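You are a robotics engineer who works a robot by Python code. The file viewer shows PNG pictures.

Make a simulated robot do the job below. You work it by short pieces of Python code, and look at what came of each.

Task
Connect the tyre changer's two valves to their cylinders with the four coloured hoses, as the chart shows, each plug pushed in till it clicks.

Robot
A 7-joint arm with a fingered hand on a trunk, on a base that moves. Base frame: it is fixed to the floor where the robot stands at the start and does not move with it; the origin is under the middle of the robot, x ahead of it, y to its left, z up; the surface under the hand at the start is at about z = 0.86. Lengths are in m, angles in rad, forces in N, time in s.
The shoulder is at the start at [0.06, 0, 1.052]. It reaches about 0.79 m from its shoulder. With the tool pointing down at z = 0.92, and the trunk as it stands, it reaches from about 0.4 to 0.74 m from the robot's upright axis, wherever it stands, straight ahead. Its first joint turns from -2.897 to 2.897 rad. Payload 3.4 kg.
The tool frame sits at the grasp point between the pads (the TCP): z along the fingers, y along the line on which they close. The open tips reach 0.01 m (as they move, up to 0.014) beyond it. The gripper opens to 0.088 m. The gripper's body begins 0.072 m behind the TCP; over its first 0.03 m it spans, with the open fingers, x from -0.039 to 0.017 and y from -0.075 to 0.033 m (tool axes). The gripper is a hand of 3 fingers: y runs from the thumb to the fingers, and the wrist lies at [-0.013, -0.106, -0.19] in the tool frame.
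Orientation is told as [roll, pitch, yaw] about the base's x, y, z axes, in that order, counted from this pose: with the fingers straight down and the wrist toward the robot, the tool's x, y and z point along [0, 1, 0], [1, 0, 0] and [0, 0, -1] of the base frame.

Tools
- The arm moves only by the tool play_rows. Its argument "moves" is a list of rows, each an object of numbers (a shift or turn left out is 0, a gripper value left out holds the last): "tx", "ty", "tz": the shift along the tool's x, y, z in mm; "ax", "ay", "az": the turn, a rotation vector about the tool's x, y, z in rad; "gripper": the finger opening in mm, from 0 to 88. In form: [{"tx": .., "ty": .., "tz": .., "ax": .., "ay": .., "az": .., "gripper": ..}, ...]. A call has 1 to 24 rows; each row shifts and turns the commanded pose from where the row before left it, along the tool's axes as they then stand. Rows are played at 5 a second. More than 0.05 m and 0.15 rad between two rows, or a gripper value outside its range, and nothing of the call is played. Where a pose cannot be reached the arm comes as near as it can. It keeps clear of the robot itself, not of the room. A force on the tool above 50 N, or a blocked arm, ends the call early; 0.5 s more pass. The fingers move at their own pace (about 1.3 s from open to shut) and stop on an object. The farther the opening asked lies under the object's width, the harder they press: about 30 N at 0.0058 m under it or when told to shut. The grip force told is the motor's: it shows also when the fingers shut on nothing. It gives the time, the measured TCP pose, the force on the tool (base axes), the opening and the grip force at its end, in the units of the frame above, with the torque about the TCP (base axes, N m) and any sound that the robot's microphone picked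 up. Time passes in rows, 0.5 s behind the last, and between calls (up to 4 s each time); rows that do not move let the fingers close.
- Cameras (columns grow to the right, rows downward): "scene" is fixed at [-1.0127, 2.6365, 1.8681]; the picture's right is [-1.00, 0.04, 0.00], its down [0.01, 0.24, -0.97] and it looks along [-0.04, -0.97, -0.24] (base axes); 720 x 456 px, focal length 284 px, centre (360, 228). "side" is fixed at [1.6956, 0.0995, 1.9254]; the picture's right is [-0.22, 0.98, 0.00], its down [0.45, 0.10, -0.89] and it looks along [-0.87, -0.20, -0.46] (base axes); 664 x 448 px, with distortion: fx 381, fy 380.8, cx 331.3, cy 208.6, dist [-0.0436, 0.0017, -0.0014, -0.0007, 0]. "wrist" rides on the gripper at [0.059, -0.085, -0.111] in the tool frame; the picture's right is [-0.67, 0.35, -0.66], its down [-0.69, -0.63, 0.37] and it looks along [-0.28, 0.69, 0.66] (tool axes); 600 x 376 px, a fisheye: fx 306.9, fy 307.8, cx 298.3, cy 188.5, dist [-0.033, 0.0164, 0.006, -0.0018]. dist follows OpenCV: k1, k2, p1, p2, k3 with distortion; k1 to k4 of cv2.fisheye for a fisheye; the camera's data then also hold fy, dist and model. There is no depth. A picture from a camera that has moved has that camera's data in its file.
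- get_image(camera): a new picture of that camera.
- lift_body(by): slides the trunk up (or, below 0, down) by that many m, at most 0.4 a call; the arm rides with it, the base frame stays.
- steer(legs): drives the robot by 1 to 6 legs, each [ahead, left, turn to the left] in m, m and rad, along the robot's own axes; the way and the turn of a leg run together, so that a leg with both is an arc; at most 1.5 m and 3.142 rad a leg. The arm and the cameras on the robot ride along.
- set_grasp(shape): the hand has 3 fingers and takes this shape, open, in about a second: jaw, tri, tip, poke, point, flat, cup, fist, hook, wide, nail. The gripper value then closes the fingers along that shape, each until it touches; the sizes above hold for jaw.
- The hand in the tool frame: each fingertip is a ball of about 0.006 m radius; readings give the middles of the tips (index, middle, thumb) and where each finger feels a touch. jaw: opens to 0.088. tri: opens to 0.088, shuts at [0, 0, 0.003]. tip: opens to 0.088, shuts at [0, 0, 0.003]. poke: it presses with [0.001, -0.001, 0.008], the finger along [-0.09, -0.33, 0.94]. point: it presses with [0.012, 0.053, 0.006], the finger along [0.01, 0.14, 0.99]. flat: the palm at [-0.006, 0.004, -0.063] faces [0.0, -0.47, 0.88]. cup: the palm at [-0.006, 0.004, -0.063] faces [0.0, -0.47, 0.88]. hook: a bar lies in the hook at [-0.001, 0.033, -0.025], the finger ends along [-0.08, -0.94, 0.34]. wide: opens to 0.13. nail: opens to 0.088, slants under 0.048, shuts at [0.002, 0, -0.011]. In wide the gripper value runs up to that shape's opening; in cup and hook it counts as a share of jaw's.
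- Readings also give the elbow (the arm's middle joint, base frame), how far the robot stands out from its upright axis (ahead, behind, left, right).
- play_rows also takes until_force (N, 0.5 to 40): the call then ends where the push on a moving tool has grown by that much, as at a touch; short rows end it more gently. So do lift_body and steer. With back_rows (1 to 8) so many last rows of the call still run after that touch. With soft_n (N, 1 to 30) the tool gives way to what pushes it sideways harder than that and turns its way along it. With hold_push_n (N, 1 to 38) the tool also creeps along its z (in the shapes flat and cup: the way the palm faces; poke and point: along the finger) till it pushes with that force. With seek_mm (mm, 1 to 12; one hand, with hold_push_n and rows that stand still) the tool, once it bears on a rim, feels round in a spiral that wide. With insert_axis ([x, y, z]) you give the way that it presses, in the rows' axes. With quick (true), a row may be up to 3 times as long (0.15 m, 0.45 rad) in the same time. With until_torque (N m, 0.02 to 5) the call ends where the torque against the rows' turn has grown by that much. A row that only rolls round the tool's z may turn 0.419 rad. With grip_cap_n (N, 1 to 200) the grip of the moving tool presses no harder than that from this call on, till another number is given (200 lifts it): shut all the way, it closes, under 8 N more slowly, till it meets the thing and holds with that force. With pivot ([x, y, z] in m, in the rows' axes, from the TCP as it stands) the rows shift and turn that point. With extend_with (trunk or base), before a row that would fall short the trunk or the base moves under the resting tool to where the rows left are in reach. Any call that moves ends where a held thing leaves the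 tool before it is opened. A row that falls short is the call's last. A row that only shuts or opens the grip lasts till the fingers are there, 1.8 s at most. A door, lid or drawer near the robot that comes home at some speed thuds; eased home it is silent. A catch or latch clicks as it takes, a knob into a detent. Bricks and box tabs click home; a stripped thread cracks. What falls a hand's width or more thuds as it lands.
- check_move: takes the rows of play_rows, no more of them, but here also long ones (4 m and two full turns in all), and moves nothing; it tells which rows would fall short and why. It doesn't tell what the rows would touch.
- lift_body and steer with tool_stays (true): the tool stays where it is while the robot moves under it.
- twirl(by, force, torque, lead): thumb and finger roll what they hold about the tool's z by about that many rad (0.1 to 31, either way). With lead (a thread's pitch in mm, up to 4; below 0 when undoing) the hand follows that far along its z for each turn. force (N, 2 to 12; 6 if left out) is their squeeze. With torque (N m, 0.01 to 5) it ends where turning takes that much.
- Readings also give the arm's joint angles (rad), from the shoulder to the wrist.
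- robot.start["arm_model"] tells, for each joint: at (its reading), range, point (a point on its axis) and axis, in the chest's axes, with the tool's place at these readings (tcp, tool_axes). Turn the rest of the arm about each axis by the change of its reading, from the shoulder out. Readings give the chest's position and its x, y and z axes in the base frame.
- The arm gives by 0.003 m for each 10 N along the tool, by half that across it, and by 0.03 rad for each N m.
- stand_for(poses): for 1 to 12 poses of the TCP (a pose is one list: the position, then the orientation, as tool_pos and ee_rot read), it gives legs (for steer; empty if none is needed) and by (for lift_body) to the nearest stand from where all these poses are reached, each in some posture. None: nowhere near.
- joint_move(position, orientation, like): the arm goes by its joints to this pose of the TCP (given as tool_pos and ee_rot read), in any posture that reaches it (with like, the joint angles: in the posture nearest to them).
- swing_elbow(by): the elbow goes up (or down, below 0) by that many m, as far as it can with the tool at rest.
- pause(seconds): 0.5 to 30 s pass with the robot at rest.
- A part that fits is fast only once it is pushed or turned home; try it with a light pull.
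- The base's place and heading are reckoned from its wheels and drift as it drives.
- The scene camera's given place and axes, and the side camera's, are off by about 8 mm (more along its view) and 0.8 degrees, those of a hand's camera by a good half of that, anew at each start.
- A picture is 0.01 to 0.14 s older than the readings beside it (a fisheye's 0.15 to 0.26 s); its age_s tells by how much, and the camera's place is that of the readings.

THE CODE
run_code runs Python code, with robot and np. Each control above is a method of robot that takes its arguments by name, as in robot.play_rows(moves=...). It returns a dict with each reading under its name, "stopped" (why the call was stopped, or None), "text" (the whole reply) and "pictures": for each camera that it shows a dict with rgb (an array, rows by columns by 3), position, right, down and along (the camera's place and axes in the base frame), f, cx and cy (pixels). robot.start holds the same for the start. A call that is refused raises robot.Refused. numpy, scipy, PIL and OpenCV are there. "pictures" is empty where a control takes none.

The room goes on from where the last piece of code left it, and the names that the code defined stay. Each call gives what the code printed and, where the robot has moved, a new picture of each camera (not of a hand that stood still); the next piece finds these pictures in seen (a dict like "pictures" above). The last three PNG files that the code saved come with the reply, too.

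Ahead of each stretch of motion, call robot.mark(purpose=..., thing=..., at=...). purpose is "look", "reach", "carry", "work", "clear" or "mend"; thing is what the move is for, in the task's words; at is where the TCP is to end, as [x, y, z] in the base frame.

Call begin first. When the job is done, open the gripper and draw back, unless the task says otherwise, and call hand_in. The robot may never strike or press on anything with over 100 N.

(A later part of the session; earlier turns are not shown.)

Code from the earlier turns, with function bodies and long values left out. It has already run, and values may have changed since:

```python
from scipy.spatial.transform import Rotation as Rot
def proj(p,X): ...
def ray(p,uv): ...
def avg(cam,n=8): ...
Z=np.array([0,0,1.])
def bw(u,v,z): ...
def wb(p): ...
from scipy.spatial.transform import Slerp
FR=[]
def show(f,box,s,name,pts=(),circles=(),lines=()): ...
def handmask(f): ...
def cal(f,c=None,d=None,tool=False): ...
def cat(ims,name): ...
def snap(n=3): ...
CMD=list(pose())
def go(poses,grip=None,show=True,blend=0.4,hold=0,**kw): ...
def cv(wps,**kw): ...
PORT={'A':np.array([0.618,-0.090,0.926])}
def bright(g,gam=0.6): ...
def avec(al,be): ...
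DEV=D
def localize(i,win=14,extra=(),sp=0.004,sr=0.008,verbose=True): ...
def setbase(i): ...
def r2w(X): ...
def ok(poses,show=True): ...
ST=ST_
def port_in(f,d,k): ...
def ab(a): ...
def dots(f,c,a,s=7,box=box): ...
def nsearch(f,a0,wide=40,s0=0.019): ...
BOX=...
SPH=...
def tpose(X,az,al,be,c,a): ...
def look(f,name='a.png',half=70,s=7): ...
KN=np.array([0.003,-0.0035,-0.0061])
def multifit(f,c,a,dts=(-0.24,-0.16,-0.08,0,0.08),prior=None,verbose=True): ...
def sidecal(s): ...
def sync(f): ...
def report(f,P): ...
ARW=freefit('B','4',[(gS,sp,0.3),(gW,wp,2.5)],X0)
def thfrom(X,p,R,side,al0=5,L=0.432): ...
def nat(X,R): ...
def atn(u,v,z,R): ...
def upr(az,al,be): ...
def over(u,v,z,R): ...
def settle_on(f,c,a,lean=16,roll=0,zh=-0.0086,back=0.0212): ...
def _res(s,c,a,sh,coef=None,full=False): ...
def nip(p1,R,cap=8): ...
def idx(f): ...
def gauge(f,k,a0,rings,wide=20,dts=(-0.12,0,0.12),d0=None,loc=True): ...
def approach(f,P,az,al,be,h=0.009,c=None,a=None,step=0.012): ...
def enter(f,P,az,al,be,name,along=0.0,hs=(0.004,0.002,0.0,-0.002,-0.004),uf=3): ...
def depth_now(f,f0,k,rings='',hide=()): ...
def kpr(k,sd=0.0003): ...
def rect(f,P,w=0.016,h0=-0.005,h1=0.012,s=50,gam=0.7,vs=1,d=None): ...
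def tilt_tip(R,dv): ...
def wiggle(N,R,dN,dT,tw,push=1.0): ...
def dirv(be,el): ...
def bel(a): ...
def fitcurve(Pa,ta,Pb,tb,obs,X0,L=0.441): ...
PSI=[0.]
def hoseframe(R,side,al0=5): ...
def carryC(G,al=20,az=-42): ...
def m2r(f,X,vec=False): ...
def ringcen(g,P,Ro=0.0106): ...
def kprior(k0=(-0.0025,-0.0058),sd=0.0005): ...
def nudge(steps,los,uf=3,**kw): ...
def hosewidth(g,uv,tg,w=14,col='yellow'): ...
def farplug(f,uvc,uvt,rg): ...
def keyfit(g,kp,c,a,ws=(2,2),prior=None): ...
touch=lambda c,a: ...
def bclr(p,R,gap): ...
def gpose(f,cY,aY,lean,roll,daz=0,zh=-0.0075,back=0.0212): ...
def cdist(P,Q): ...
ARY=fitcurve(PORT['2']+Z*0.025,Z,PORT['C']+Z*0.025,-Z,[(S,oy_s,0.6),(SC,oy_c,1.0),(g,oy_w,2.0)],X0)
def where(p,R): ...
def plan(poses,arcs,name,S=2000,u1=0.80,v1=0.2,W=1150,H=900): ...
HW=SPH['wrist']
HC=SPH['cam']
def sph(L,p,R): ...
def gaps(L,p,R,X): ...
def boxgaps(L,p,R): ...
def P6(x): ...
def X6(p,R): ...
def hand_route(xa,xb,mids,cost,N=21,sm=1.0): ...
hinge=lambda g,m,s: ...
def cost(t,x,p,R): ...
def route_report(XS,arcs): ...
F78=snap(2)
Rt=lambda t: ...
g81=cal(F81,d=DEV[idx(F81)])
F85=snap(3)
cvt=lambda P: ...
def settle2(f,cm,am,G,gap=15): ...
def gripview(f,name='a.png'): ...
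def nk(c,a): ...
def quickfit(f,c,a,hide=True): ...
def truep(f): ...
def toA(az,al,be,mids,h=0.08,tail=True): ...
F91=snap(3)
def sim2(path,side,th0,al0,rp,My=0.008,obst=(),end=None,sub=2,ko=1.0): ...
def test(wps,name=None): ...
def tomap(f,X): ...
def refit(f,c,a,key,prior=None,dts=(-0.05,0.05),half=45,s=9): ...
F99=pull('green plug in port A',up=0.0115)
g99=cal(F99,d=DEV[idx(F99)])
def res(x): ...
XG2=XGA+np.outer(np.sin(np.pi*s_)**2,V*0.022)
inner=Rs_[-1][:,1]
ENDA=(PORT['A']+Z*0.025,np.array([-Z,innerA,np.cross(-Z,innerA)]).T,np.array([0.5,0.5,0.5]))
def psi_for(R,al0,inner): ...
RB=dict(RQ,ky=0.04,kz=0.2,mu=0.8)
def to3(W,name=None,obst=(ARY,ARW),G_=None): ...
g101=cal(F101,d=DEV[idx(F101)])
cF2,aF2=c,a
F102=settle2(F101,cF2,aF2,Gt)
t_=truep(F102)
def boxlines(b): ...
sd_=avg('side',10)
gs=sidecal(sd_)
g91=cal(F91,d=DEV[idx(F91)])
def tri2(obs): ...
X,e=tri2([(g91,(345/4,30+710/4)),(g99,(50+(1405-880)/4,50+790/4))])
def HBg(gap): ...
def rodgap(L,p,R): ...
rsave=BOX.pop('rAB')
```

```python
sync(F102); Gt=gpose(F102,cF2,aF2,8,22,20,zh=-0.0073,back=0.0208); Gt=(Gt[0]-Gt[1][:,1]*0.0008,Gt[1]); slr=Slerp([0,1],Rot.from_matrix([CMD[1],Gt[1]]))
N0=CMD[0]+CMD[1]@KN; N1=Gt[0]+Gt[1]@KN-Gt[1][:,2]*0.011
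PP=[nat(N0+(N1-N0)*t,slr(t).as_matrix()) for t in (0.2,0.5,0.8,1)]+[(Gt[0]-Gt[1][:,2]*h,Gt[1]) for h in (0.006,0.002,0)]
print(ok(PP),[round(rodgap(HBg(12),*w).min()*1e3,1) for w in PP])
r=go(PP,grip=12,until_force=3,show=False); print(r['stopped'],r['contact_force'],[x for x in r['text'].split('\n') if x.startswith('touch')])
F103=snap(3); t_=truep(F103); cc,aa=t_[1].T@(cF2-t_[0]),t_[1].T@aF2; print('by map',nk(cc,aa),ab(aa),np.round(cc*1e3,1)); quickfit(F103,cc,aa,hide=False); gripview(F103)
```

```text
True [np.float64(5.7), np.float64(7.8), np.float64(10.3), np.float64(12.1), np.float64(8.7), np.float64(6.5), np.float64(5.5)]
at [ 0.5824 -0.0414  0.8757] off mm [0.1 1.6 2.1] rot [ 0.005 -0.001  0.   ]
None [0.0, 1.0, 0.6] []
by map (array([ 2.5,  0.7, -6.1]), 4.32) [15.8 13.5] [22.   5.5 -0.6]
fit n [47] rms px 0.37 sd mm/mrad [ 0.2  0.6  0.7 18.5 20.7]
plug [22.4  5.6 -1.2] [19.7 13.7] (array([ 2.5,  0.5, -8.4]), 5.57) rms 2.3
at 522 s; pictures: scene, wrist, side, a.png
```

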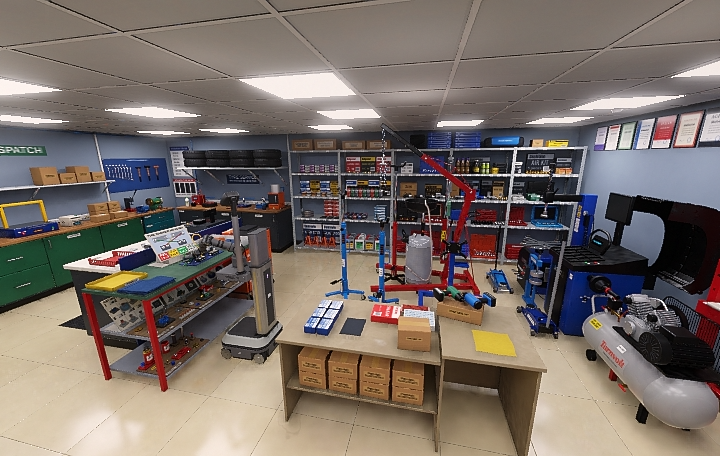

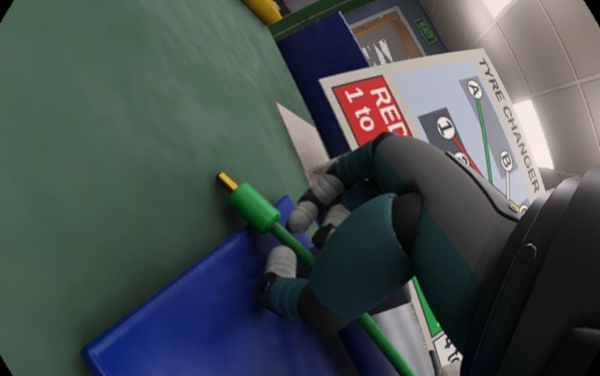

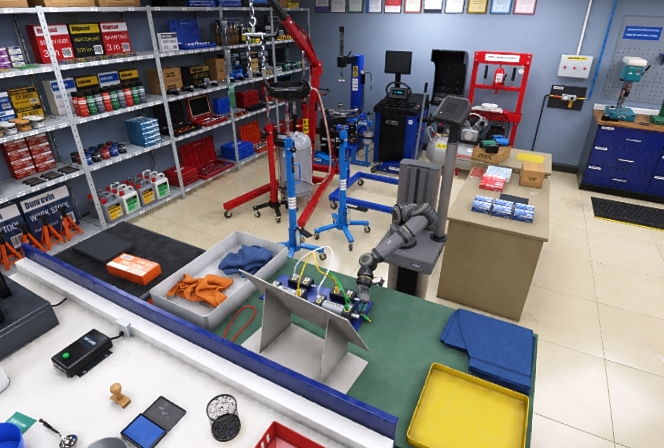

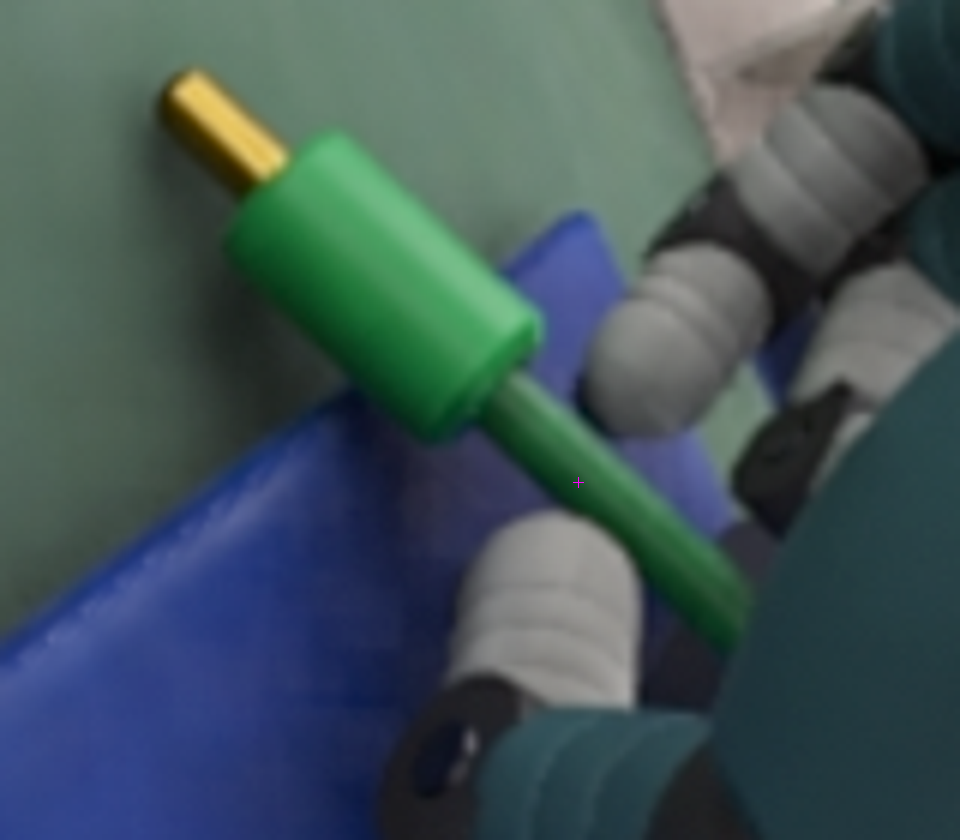

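```python
r=go([tuple(CMD)],grip=0,grip_cap_n=6,hold=1,blend=0,show=False); ft=np.array(r['fingertips'])*1e3; print('gap',r['finger_gap'],'grip',r['grasp_force'],ft[[0,2]],np.linalg.norm(ft[0]-ft[2]),r['contact_force'])
F104=snap(3); c,a=nsearch(F104,avec(15,3),wide=15); c,a=quickfit(F104,c,a); gripview(F104)
```

```text
at [ 0.5828 -0.0411  0.8754] off mm [0.4 1.3 1. ] rot [ 0.003 -0.001 -0.   ]
gap 0.0008 grip 6.4 [[  3.3   6.1  -9.3]
 [  0.6  -9.  -11.6]] 15.510963864312238 [0.5, 0.7, 0.1]
search [13.   9.  21.   0.5 -1. ] 29.3
fit n [50] rms px 0.4 sd mm/mrad [ 0.1  0.5  0.6 41.1 54.4]
plug [23.9  0.7 -4.2] [9.7 5.4] (array([ 2.5, -1.4, -7.8]), 3.78) rms 2.4
at 523 s; pictures: scene, wrist, side, a.png
```

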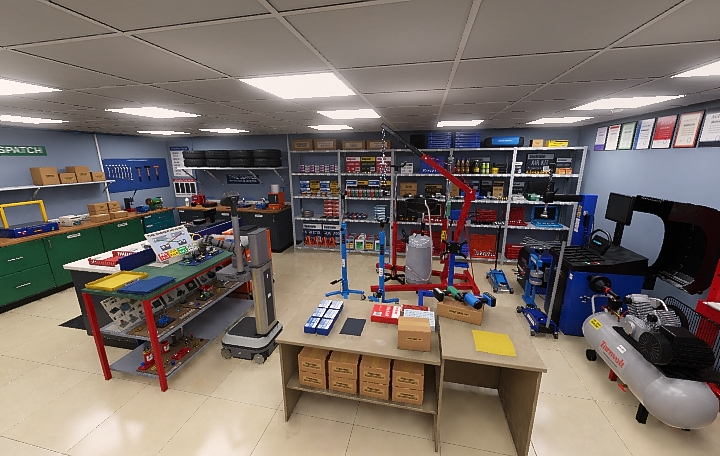

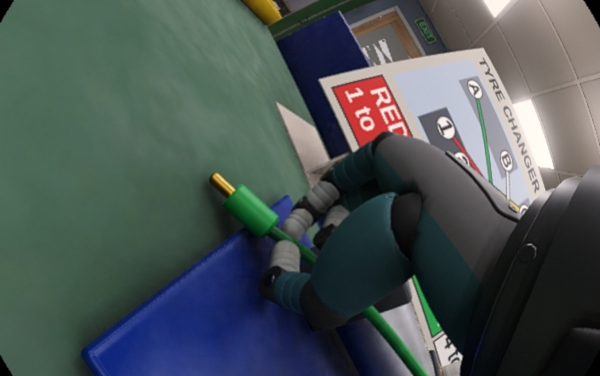

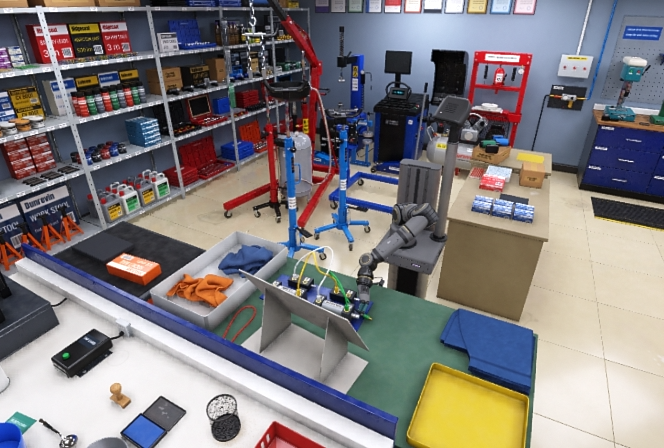

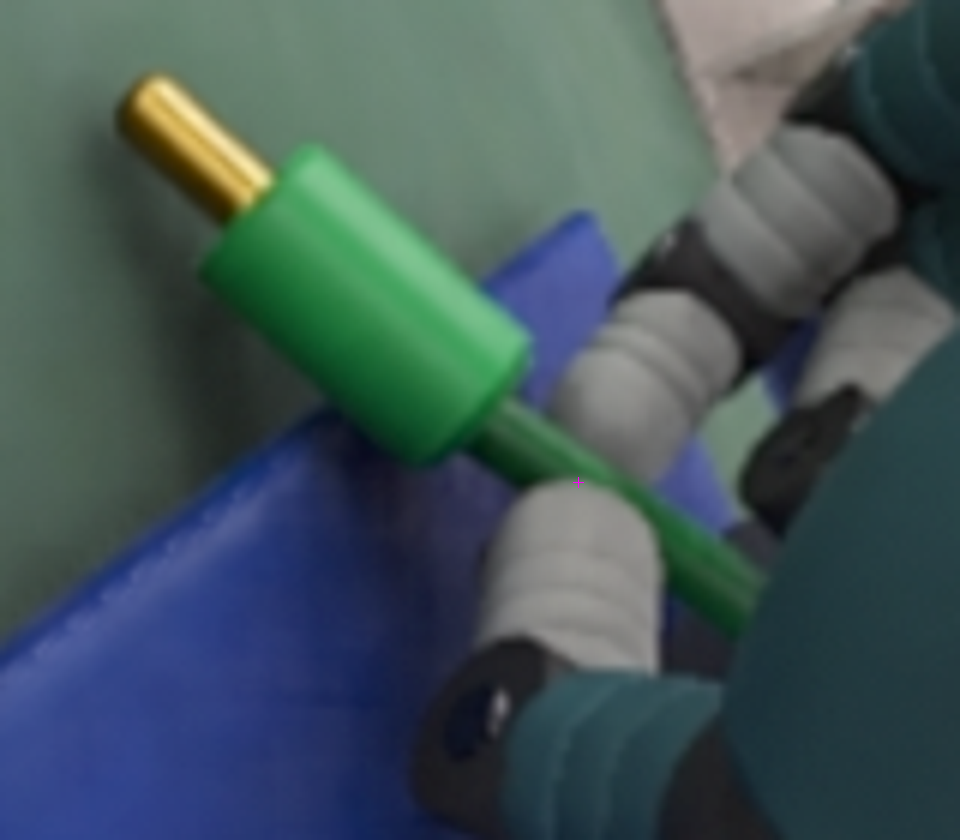

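```python
sync(F104); localize(idx(F104)); Gt=tuple(CMD); PSI[0]=psi_for(Gt[1],10,inner); print(np.round(X6(*Gt),3),PSI)
Xrev=np.r_[[r2w(Gt[0]+Gt[1]@KN)],XG2[::-1][12::12],[PORT['A']+Z*0.025]]; thB=thfrom(Xrev,*Gt,1,al0=10); thB=sim2([Gt]*3,1,thB,10,RB,9,obst=[ARY,ARW],end=ENDA)[-1][2]
R1=upr(-95,38,-8); slr=Slerp([0,1],Rot.from_matrix([Gt[1],R1]))
W1=[X6(*atn(0.560,0.122,0.905,slr(0.25).as_matrix())),(0.505,0.13,0.955,-95,38,-8),(0.435,0.05,0.965,-95,22,-5),(0.42,-0.06,0.96,-92,18,-4),(0.47,-0.15,0.965,-90,18,-3),(0.522,-0.172,0.975,-90,18,-2)]
P,S_=to3(W1,'s1.png',obst=[ARY]); print(ok(P[1:]),[round(rodgap(HBg(3),*w).min()*1e3,1) for w in P[:6]])
```

```text
localized 107 inl 104 med px 0.16 dev [ 0.2 -1.5  0.4  0.8  1.6  4.4] sd [0.7 0.5 0.3 1.1 1.5 2.7] extra []
[  0.568   0.11    0.879 -10.345  74.7   -21.4  ] [np.float64(45.622454480225684)]
0:(17,10|31t) 2:(12,5|37t) 4:(10,3|40t) 6:(7,1|44t) 8:(5,-1|46t) 10:(3,-4|48t) 12:(2,-5|50t) 14:(2,-6|51t) 16:(3,-7|50f) 18:(4,-7|48f) 20:(5,-7|47f) 22:(7,-7|45f) 24:(8,-6|43f) 26:(10,-4|42f) 28:(13,-2|41b) 30:(15,-0|37b) 32:(17,2|34b) 33:(17,2|33b)
free plug [0.625 0.071 0.943] bearing 10 el -84
 box [-3, 9, 22, 33, 44, 48, 48, 46, 34, 39, 47, 50, 49, 52, 26, 14, 21] 
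 Y [76, 100, 128, 145, 150, 148, 139, 122, 105, 88, 74, 64, 56, 49, 49, 48, 41] 
 W [96, 122, 154, 173, 179, 178, 171, 153, 134, 115, 96, 81, 70, 48, 33, 32, 12]
True [np.float64(8.8), np.float64(11.0), np.float64(17.9), np.float64(25.8), np.float64(33.3), np.float64(41.7)]
at 523 s; pictures: scene, wrist, side, s1.png
```

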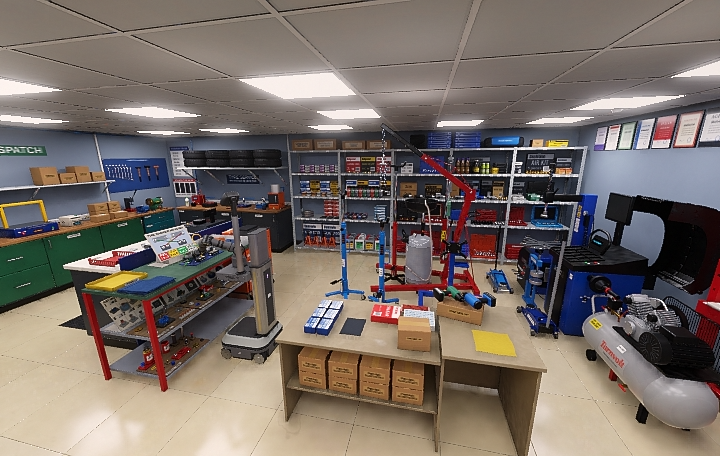

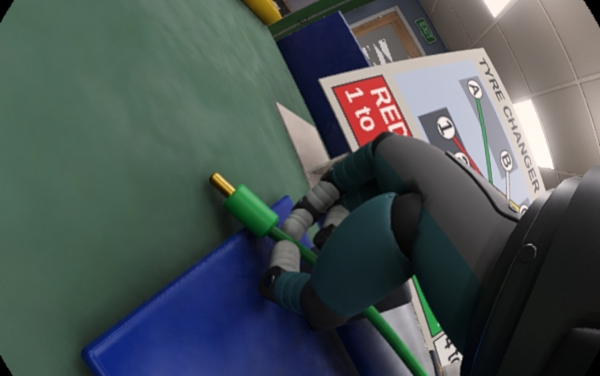

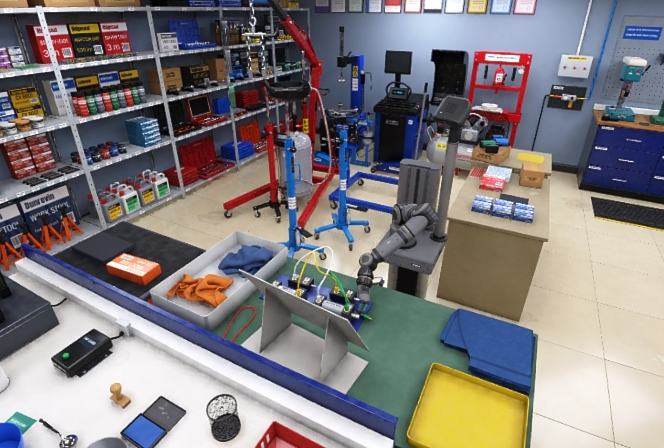

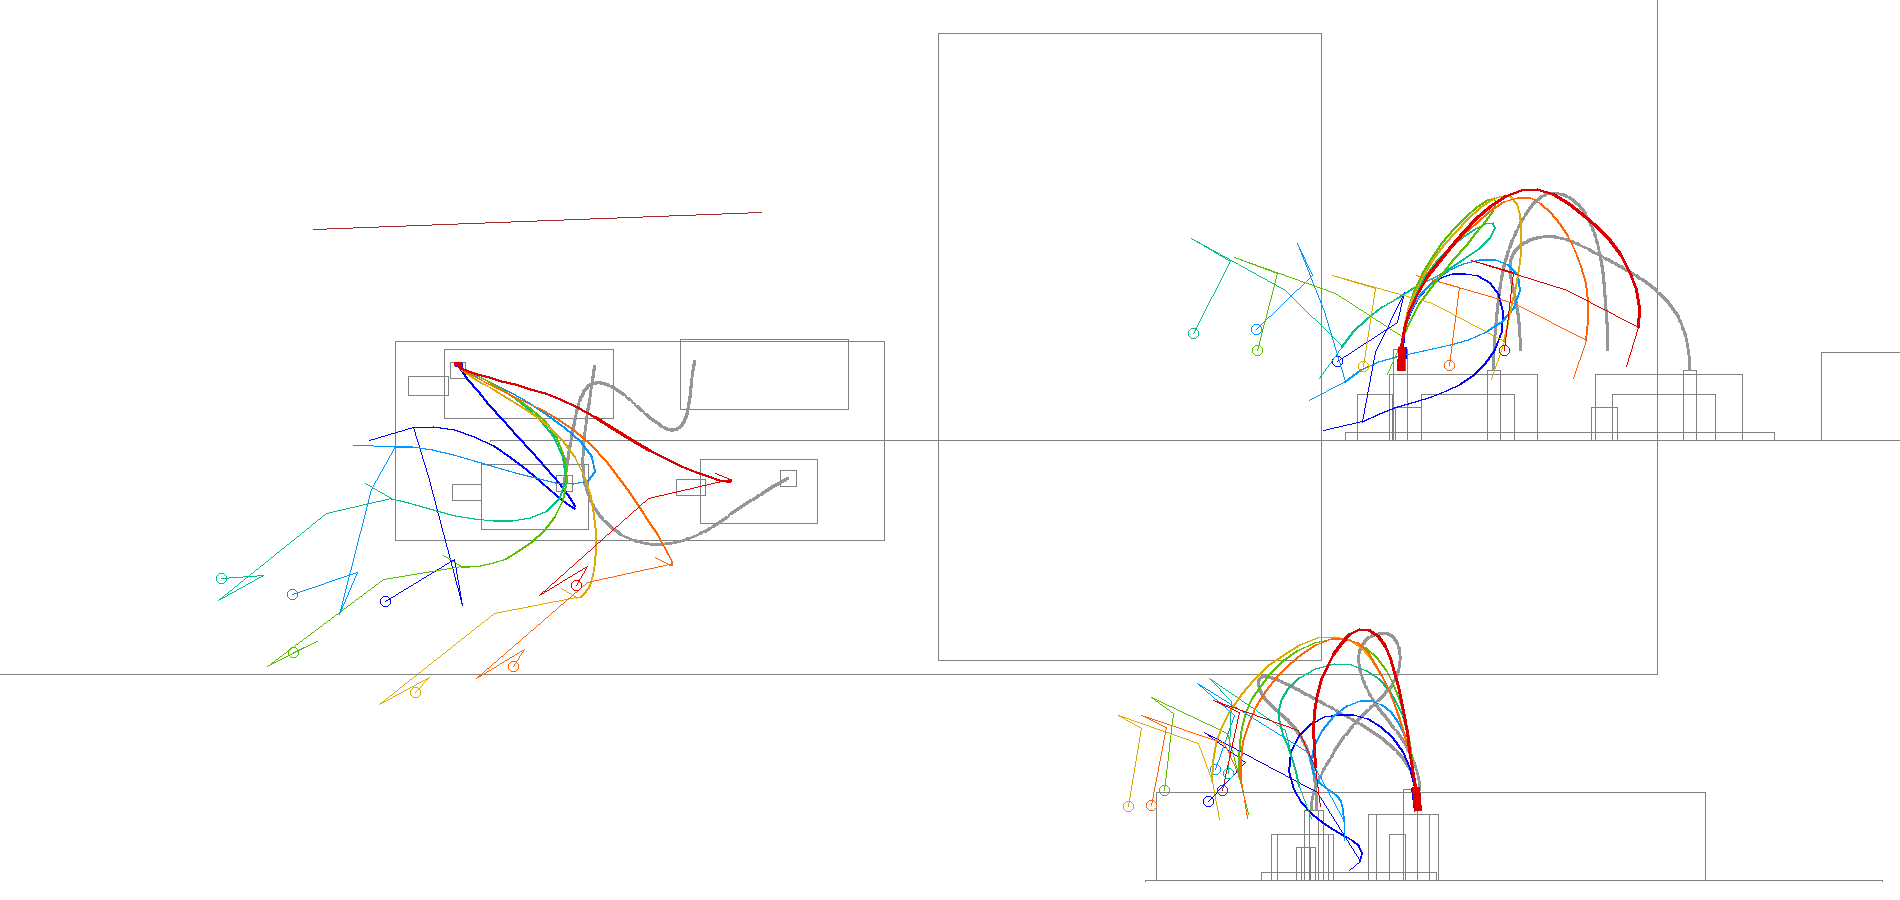

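```python
PP=cv([P6(np.array(w)) for w in W1[:3]+[(0.42,-0.05,0.96,-92,18,-4)]],step=0.02,astep=0.11); print(len(PP),ok(PP))
robot.mark(purpose='carry',thing='green plug to port 3',at=[float(x) for x in P[-1][0]])
r=go(PP,grip=0,grip_cap_n=7.5,hold=1)
F105=snap(3); localize(idx(F105)); c,a=nsearch(F105,avec(5,-3),wide=25); c,a=multifit(F105,c,a,dts=(-0.16,0,0.16),prior=kprior(k0=(-0.0012,-0.0075),sd=0.001))
dots(F105,c,a,5,(150,130,350,310)).save('a.png'); sd_=avg('side',6); gs=sidecal(sd_); cat([show(bright(gs,0.9),(275,230,385,325),9,None)],'b.png')
```

```text
22 True
time_s: 528.1
contact_force: [0.6, 0.3, -0.3]
moment: [0.0, -0.02, -0.03]
finger_gap: 0.0005
grasp_force: 7.9
fingertips: [[0.0033, 0.0061, -0.0093], [-0.0069, -0.0017, -0.0496], [0.0006, -0.009, -0.0116]]
joint angles: [1.878, -1.107, 1.848, 2.196, -1.346, 0.305, 1.389]
elbow: [0.1751, 0.2671, 1.1608]
at [ 0.3919 -0.1633  0.962 ] off mm [-1.5 -1.5  0.8] rot [-0.005  0.002  0.002]
localized 246 inl 245 med px 0.13 dev [ 1.5  1.   0.5 -0.6  0.4  1.7] sd [0.4 0.6 0.4 1.  1.1 1.7] extra []
search [19.  -9.  21.   1.5  0. ] 33.3
   -0.16 k [-0.5 -7.3] [ 16. -12.] cost 0.1265 tip [ 46.4 -10.2   5.2]
   0 k [-0.5 -7.3] [ 15.9 -12.2] cost 0.1262 tip [ 46.4 -10.2   5.1]
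   0.16 k [-0.5 -7.2] [ 15.7 -12.3] cost 0.1263 tip [ 46.5 -10.3   5. ]
at 528 s; pictures: scene, wrist, side, a.png, b.png
```

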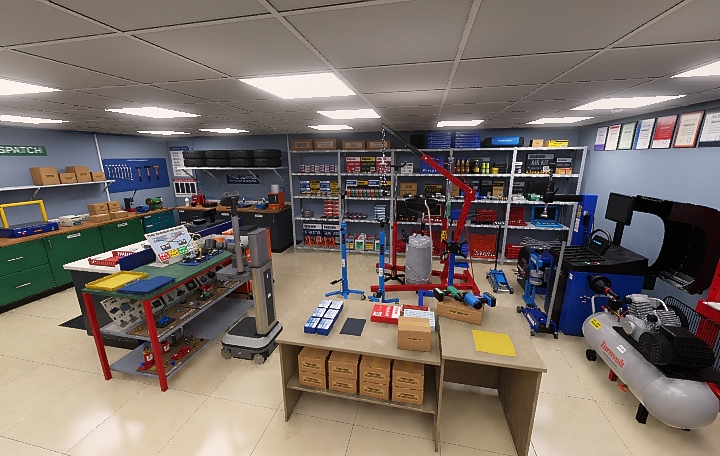

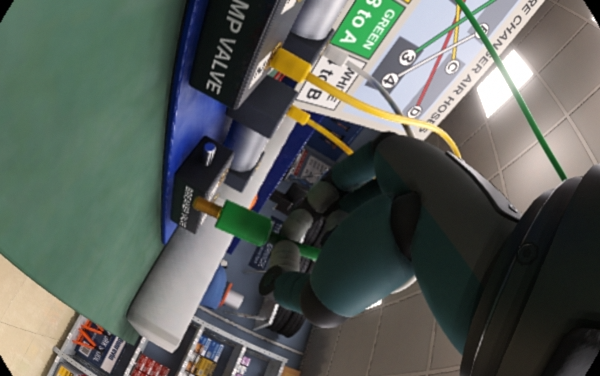

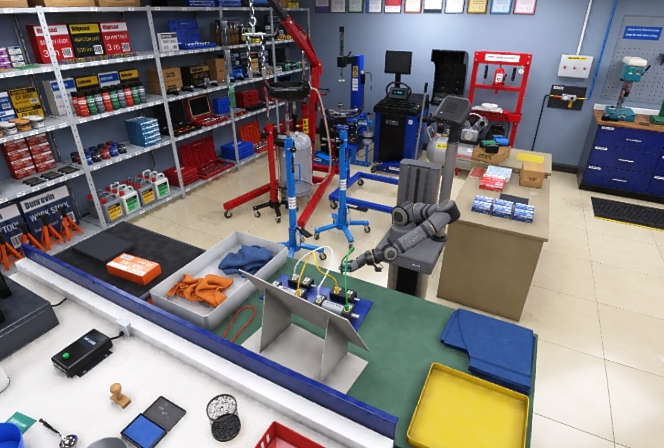

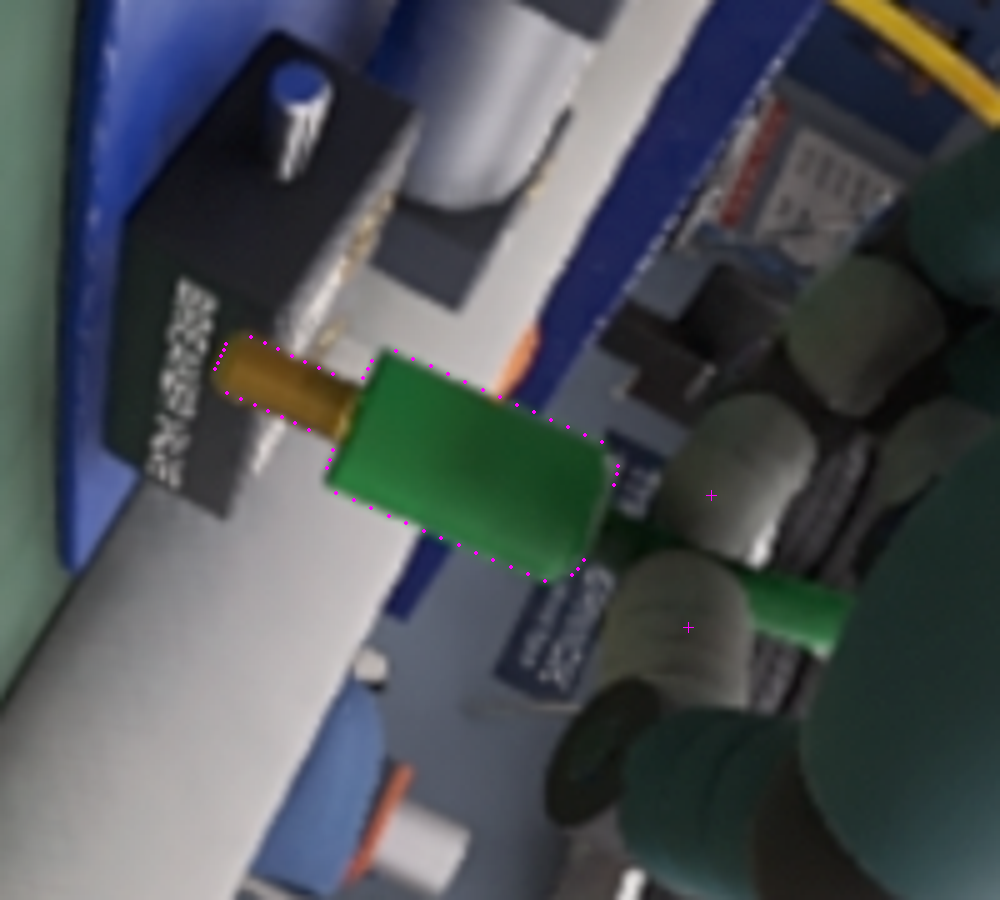

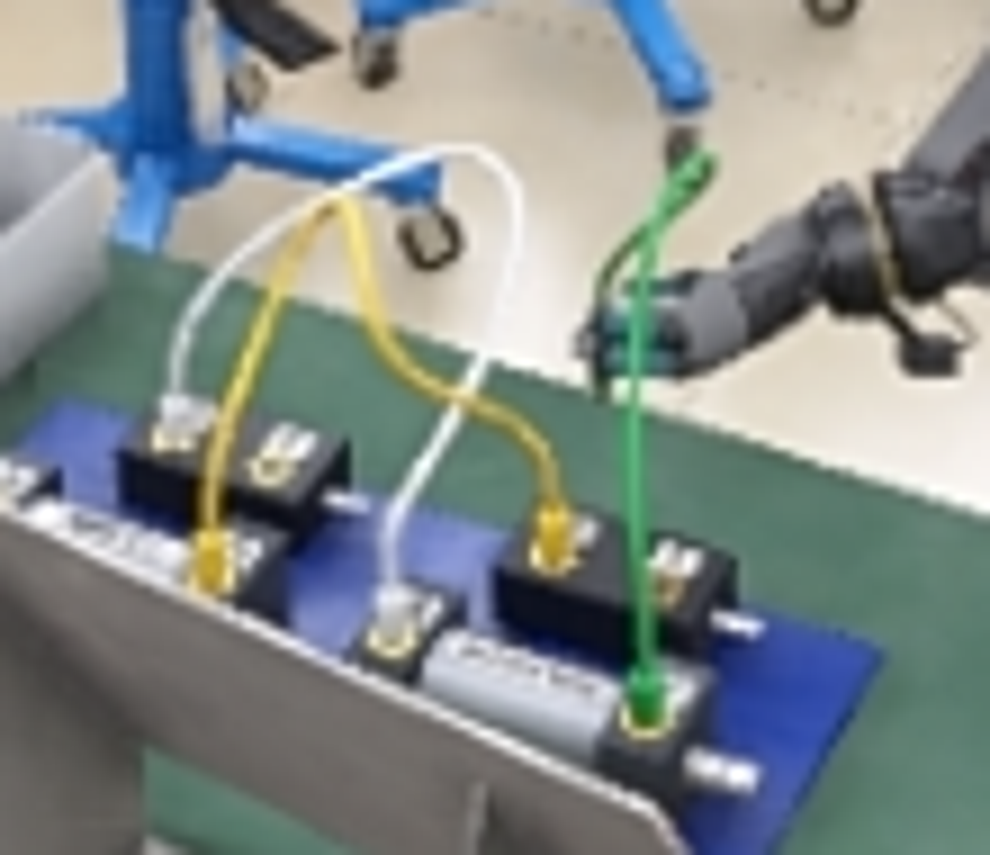

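```python
sync(F105); setbase(idx(F105)); c105,a105=F105['plug']
W2=[(0.435,-0.115,0.962,-90,21,-6),(0.485,-0.162,0.968,-88,24,-7),(0.521,-0.171,0.973,-88,25,-7)]
PP=cv([P6(np.array(w)) for w in W2],step=0.016,astep=0.1); HP_=HBg(3)+[(tuple(c105),0.008),(tuple(c105+a105*0.022),0.004)]
print(len(PP),ok(PP),[int(boxgaps(HP_+HC,*w).min()*1e3) for w in PP],[int(gaps(HP_+HC+HW,*w,ARW).min()*1e3) for w in PP],[int(gaps(HP_+HC+HW,*w,ARY).min()*1e3) for w in PP])
r=go(PP,hold=1)
F106=snap(3); localize(idx(F106)); c,a=nsearch(F106,avec(22,-8),wide=25); c,a=multifit(F106,c,a,dts=(-0.16,0,0.16),prior=kprior(k0=(-0.001,-0.0073),sd=0.0008))
P=port_in(F106,DEV[idx(F106)],'3' if '3' in PORT else 3); F106['P']=P; report(F106,P); look(F106,half=75,s=6); sd_=avg('side',6); gs=sidecal(sd_); cat([show(bright(gs,0.9),(275,230,385,325),9,None)],'b.png')
```

```text
12 True [54, 54, 55, 55, 54, 41, 29, 19, 15, 18, 20, 21] [72, 67, 57, 48, 41, 33, 28, 24, 22, 16, 7, 4] [59, 56, 56, 57, 61, 63, 60, 58, 56, 53, 39, 32]
time_s: 531.3
contact_force: [0.5, -1.0, 0.4]
moment: [0.01, 0.0, 0.01]
finger_gap: 0.0004
grasp_force: 7.7
fingertips: [[0.0033, 0.0061, -0.0093], [-0.0069, -0.0017, -0.0496], [0.0018, -0.0081, -0.011]]
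joint angles: [2.525, -1.051, 1.986, 1.737, -2.208, 0.175, 2.07]
elbow: [0.2508, 0.1374, 1.1679]
at [ 0.4603 -0.3065  0.9737] off mm [ 0.2 -0.1  0.1] rot [0.001 0.001 0.001]
localized 91 inl 89 med px 0.17 dev [ 2.  -1.5 -0.2 -3.2  1.9  4.9] sd [0.4 0.9 0.3 1.5 1.5 3.2] extra []
search [ 37.  -11.   21.5   1.5   0.5] 35.9
   -0.16 k [-1.  -7.1] [ 34.2 -13.5] cost 0.1024 tip [ 40.  -11.7  18. ]
   0 k [-0.9 -7. ] [ 34.  -13.7] cost 0.1019 tip [ 40.  -11.7  18. ]
   0.16 k [-1.  -7.1] [ 34.2 -13.5] cost 0.1024 tip [ 40.  -11.7  18. ]
tip-port: along sight 5.1 across -6.4 up 23.3 axis [-0.122 -0.149 -0.981]
at 531 s; pictures: scene, wrist, side, a.png, b.png
```

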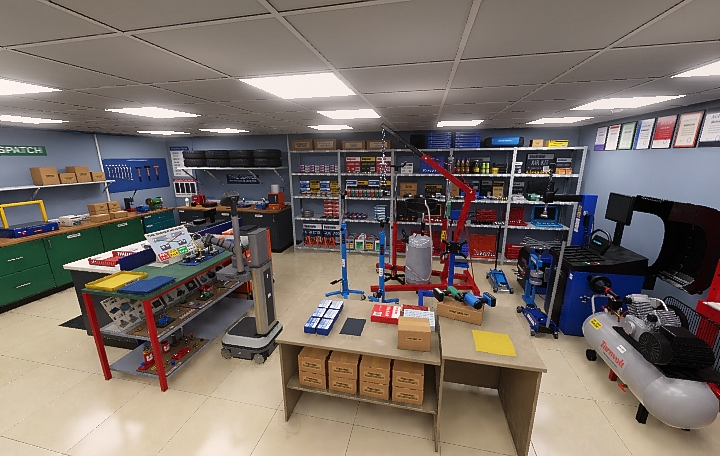

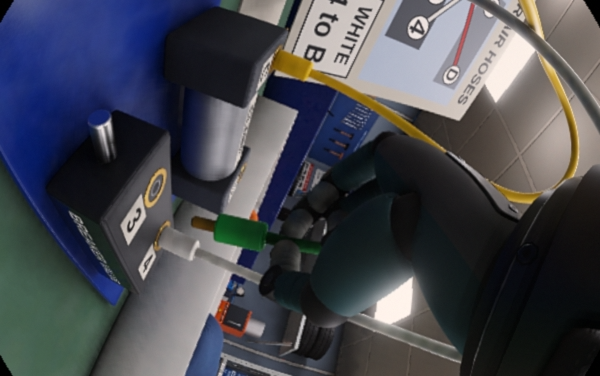

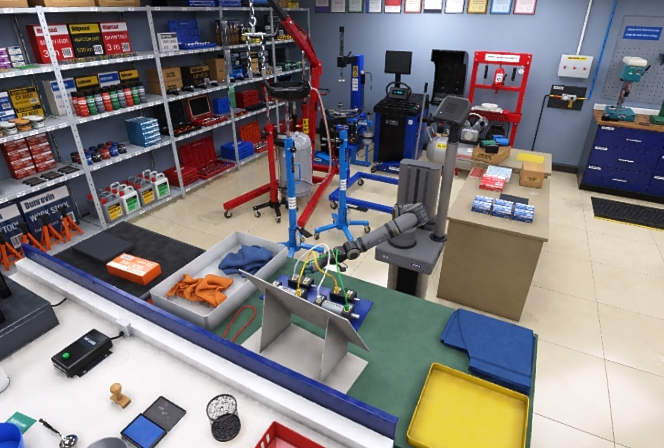

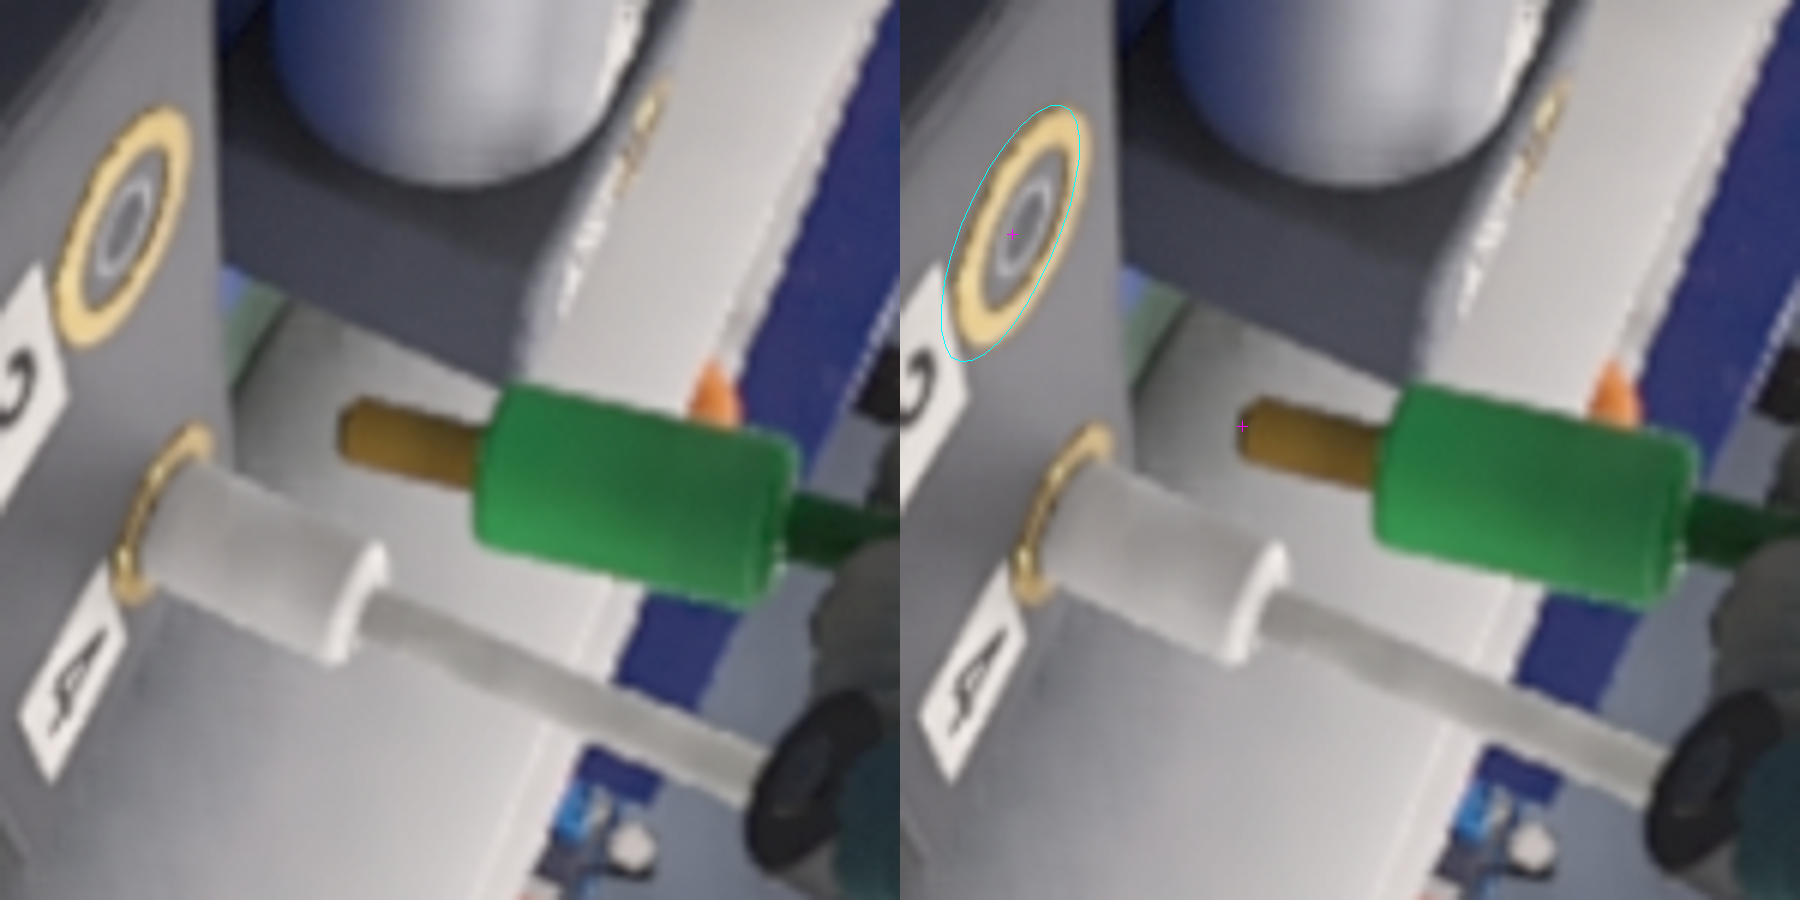

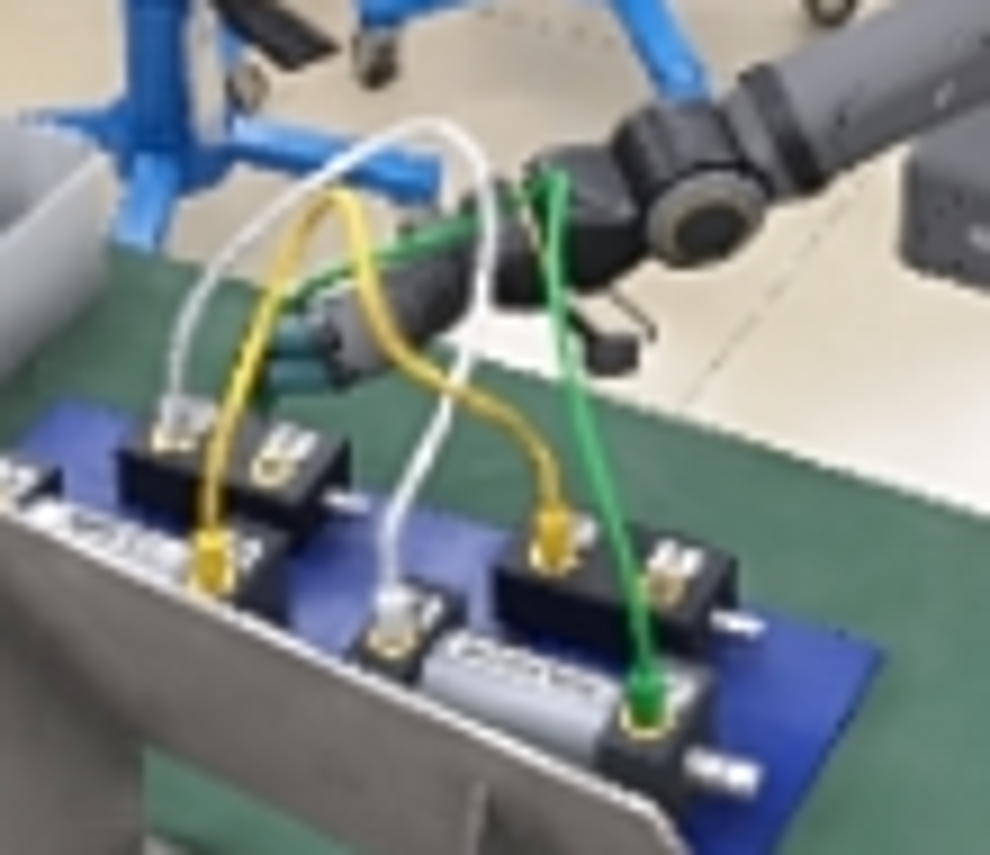

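```python
def ring3(g,P,R0=0.01125,verbose=True):
    out=[]; los=P-g['position']
    rc=ringcen(g,P)
    if rc is None: return None
    rc=ringcen(g,rc[0],Ro=rc[1]); X=g['position']+(rc[0]-g['position'])*R0/rc[1]
    if verbose: print('ring at map height',np.round(wb(rc[0]-P)*1e3,1),'r %.2f rms %.2f n %d'%(rc[1]*1e3,rc[2],rc[3]),'-> by size',np.round(wb(X-P)*1e3,1))
    return X,rc[0]
K3='3' if '3' in PORT else 3
ring3(cal(F106,d=DEV[idx(F106)]),PORT[K3]); ring3(cal(F78,d=DEV[idx(F78)]),PORT[K3])
for j in range(len(FR)):
    if j in DEV and j<idx(F78):
        g_=cal(FR[j],d=DEV[j]); q=proj(g_,PORT[K3]); el=np.degrees(np.arcsin((g_['position']-PORT[K3])[2]/np.linalg.norm(g_['position']-PORT[K3])))
        if 30<q[0]<570 and 30<q[1]<345 and el>22 and handmask(FR[j])[int(q[1]),int(q[0])] and np.linalg.norm(g_['position']-PORT[K3])<0.26:
            print(j,'el %.0f bearing %.0f'%(el,bel((PORT[K3]-g_['position'])/np.linalg.norm(PORT[K3]-g_['position']))[0]),end=' '); 
            if ring3(g_,PORT[K3]) is None: print()
```

```text
ring at map height [ 1.8 -1.2  0. ] r 11.22 rms 0.49 n 64 -> by size [ 2.  -1.5 -0.1]
ring at map height [ 2.4 -0.7  0. ] r 10.91 rms 0.51 n 64 -> by size [ 3.7 -2.5 -0.8]
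100 el 25 bearing -57 ring at map height [-0.  0.  0.] r 11.35 rms 0.46 n 64 -> by size [-0.7  1.   0.5]
at 531 s; pictures: none, as the robot has not moved
```

```python
def ringP(f,key,z=None):
    """ring centre in the reckoned frame of that picture"""
    d=localize(idx(f)); g_=cal(f,d=d); X,Xh=ring3(g_,PORT[key]); return m2r(f,Xh*0.5+X*0.5)
P=ringP(F106,K3); c,a=F106['plug']; report(F106,P)
robot.mark(purpose='carry',thing='green plug to port 3',at=[float(x) for x in tpose(P+Z*0.008,-88,34,-12,c,a)[0]])
F107=approach(F106,P,-88,34,-12,h=0.008,step=0.009)
KP=kprior(k0=(-0.001,-0.0072),sd=0.0005); P=ringP(F107,K3); c,a=nsearch(F107,a,wide=12); c,a=multifit(F107,c,a,dts=(-0.1,0,0.1),prior=KP); F107['P']=P; report(F107,P); look(F107,half=50,s=8)
```

```text
localized 91 inl 89 med px 0.17 dev [ 2.  -1.5 -0.2 -3.2  1.9  4.9] sd [0.4 0.9 0.3 1.5 1.5 3.2] extra []
ring at map height [ 1.8 -1.2  0. ] r 11.22 rms 0.49 n 64 -> by size [ 2.  -1.5 -0.1]
tip-port: along sight 3.0 across -7.3 up 23.4 axis [-0.122 -0.149 -0.981]
4 True [46, 44, 41, 38]
time_s: 532.6
contact_force: [0.2, 0.8, -0.8]
moment: [-0.03, 0.02, 0.02]
finger_gap: 0.0004
grasp_force: 7.2
fingertips: [[0.0033, 0.0061, -0.0093], [-0.0069, -0.0017, -0.0496], [0.0018, -0.0081, -0.011]]
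joint angles: [2.583, -0.997, 2.056, 1.726, -2.15, 0.173, 2.133]
elbow: [0.2446, 0.1232, 1.1803]
at [ 0.461  -0.3059  0.9575] off mm [ 0.8  1.1 -0.5] rot [ 0.002 -0.005  0.001]
localized 54 inl 53 med px 0.15 dev [ 1.5 -2.7  0.8 -1.5  0.7  5.2] sd [0.6 1.  0.3 1.7 1.6 3.7] extra []
ring at map height [ 1.9 -0.2  0. ] r 11.11 rms 0.52 n 64 -> by size [ 2.7 -1.8 -0.7]
search [ 34.  -13.7  21.    1.5   0. ] 32.3
   -0.1 k [-0.9 -7.1] [ 34.1 -14.2] cost 0.0772 tip [ 39.8 -12.2  17.8]
   0 k [-0.9 -7.1] [ 34.1 -14.2] cost 0.0772 tip [ 39.8 -12.2  17.8]
   0.1 k [-0.9 -7.1] [ 34.1 -14.2] cost 0.0771 tip [ 39.8 -12.2  17.8]
tip-port: along sight -0.2 across -0.3 up 8.9 axis [-0.035  0.006 -0.999]
at 533 s; pictures: scene, wrist, side, a.png
```

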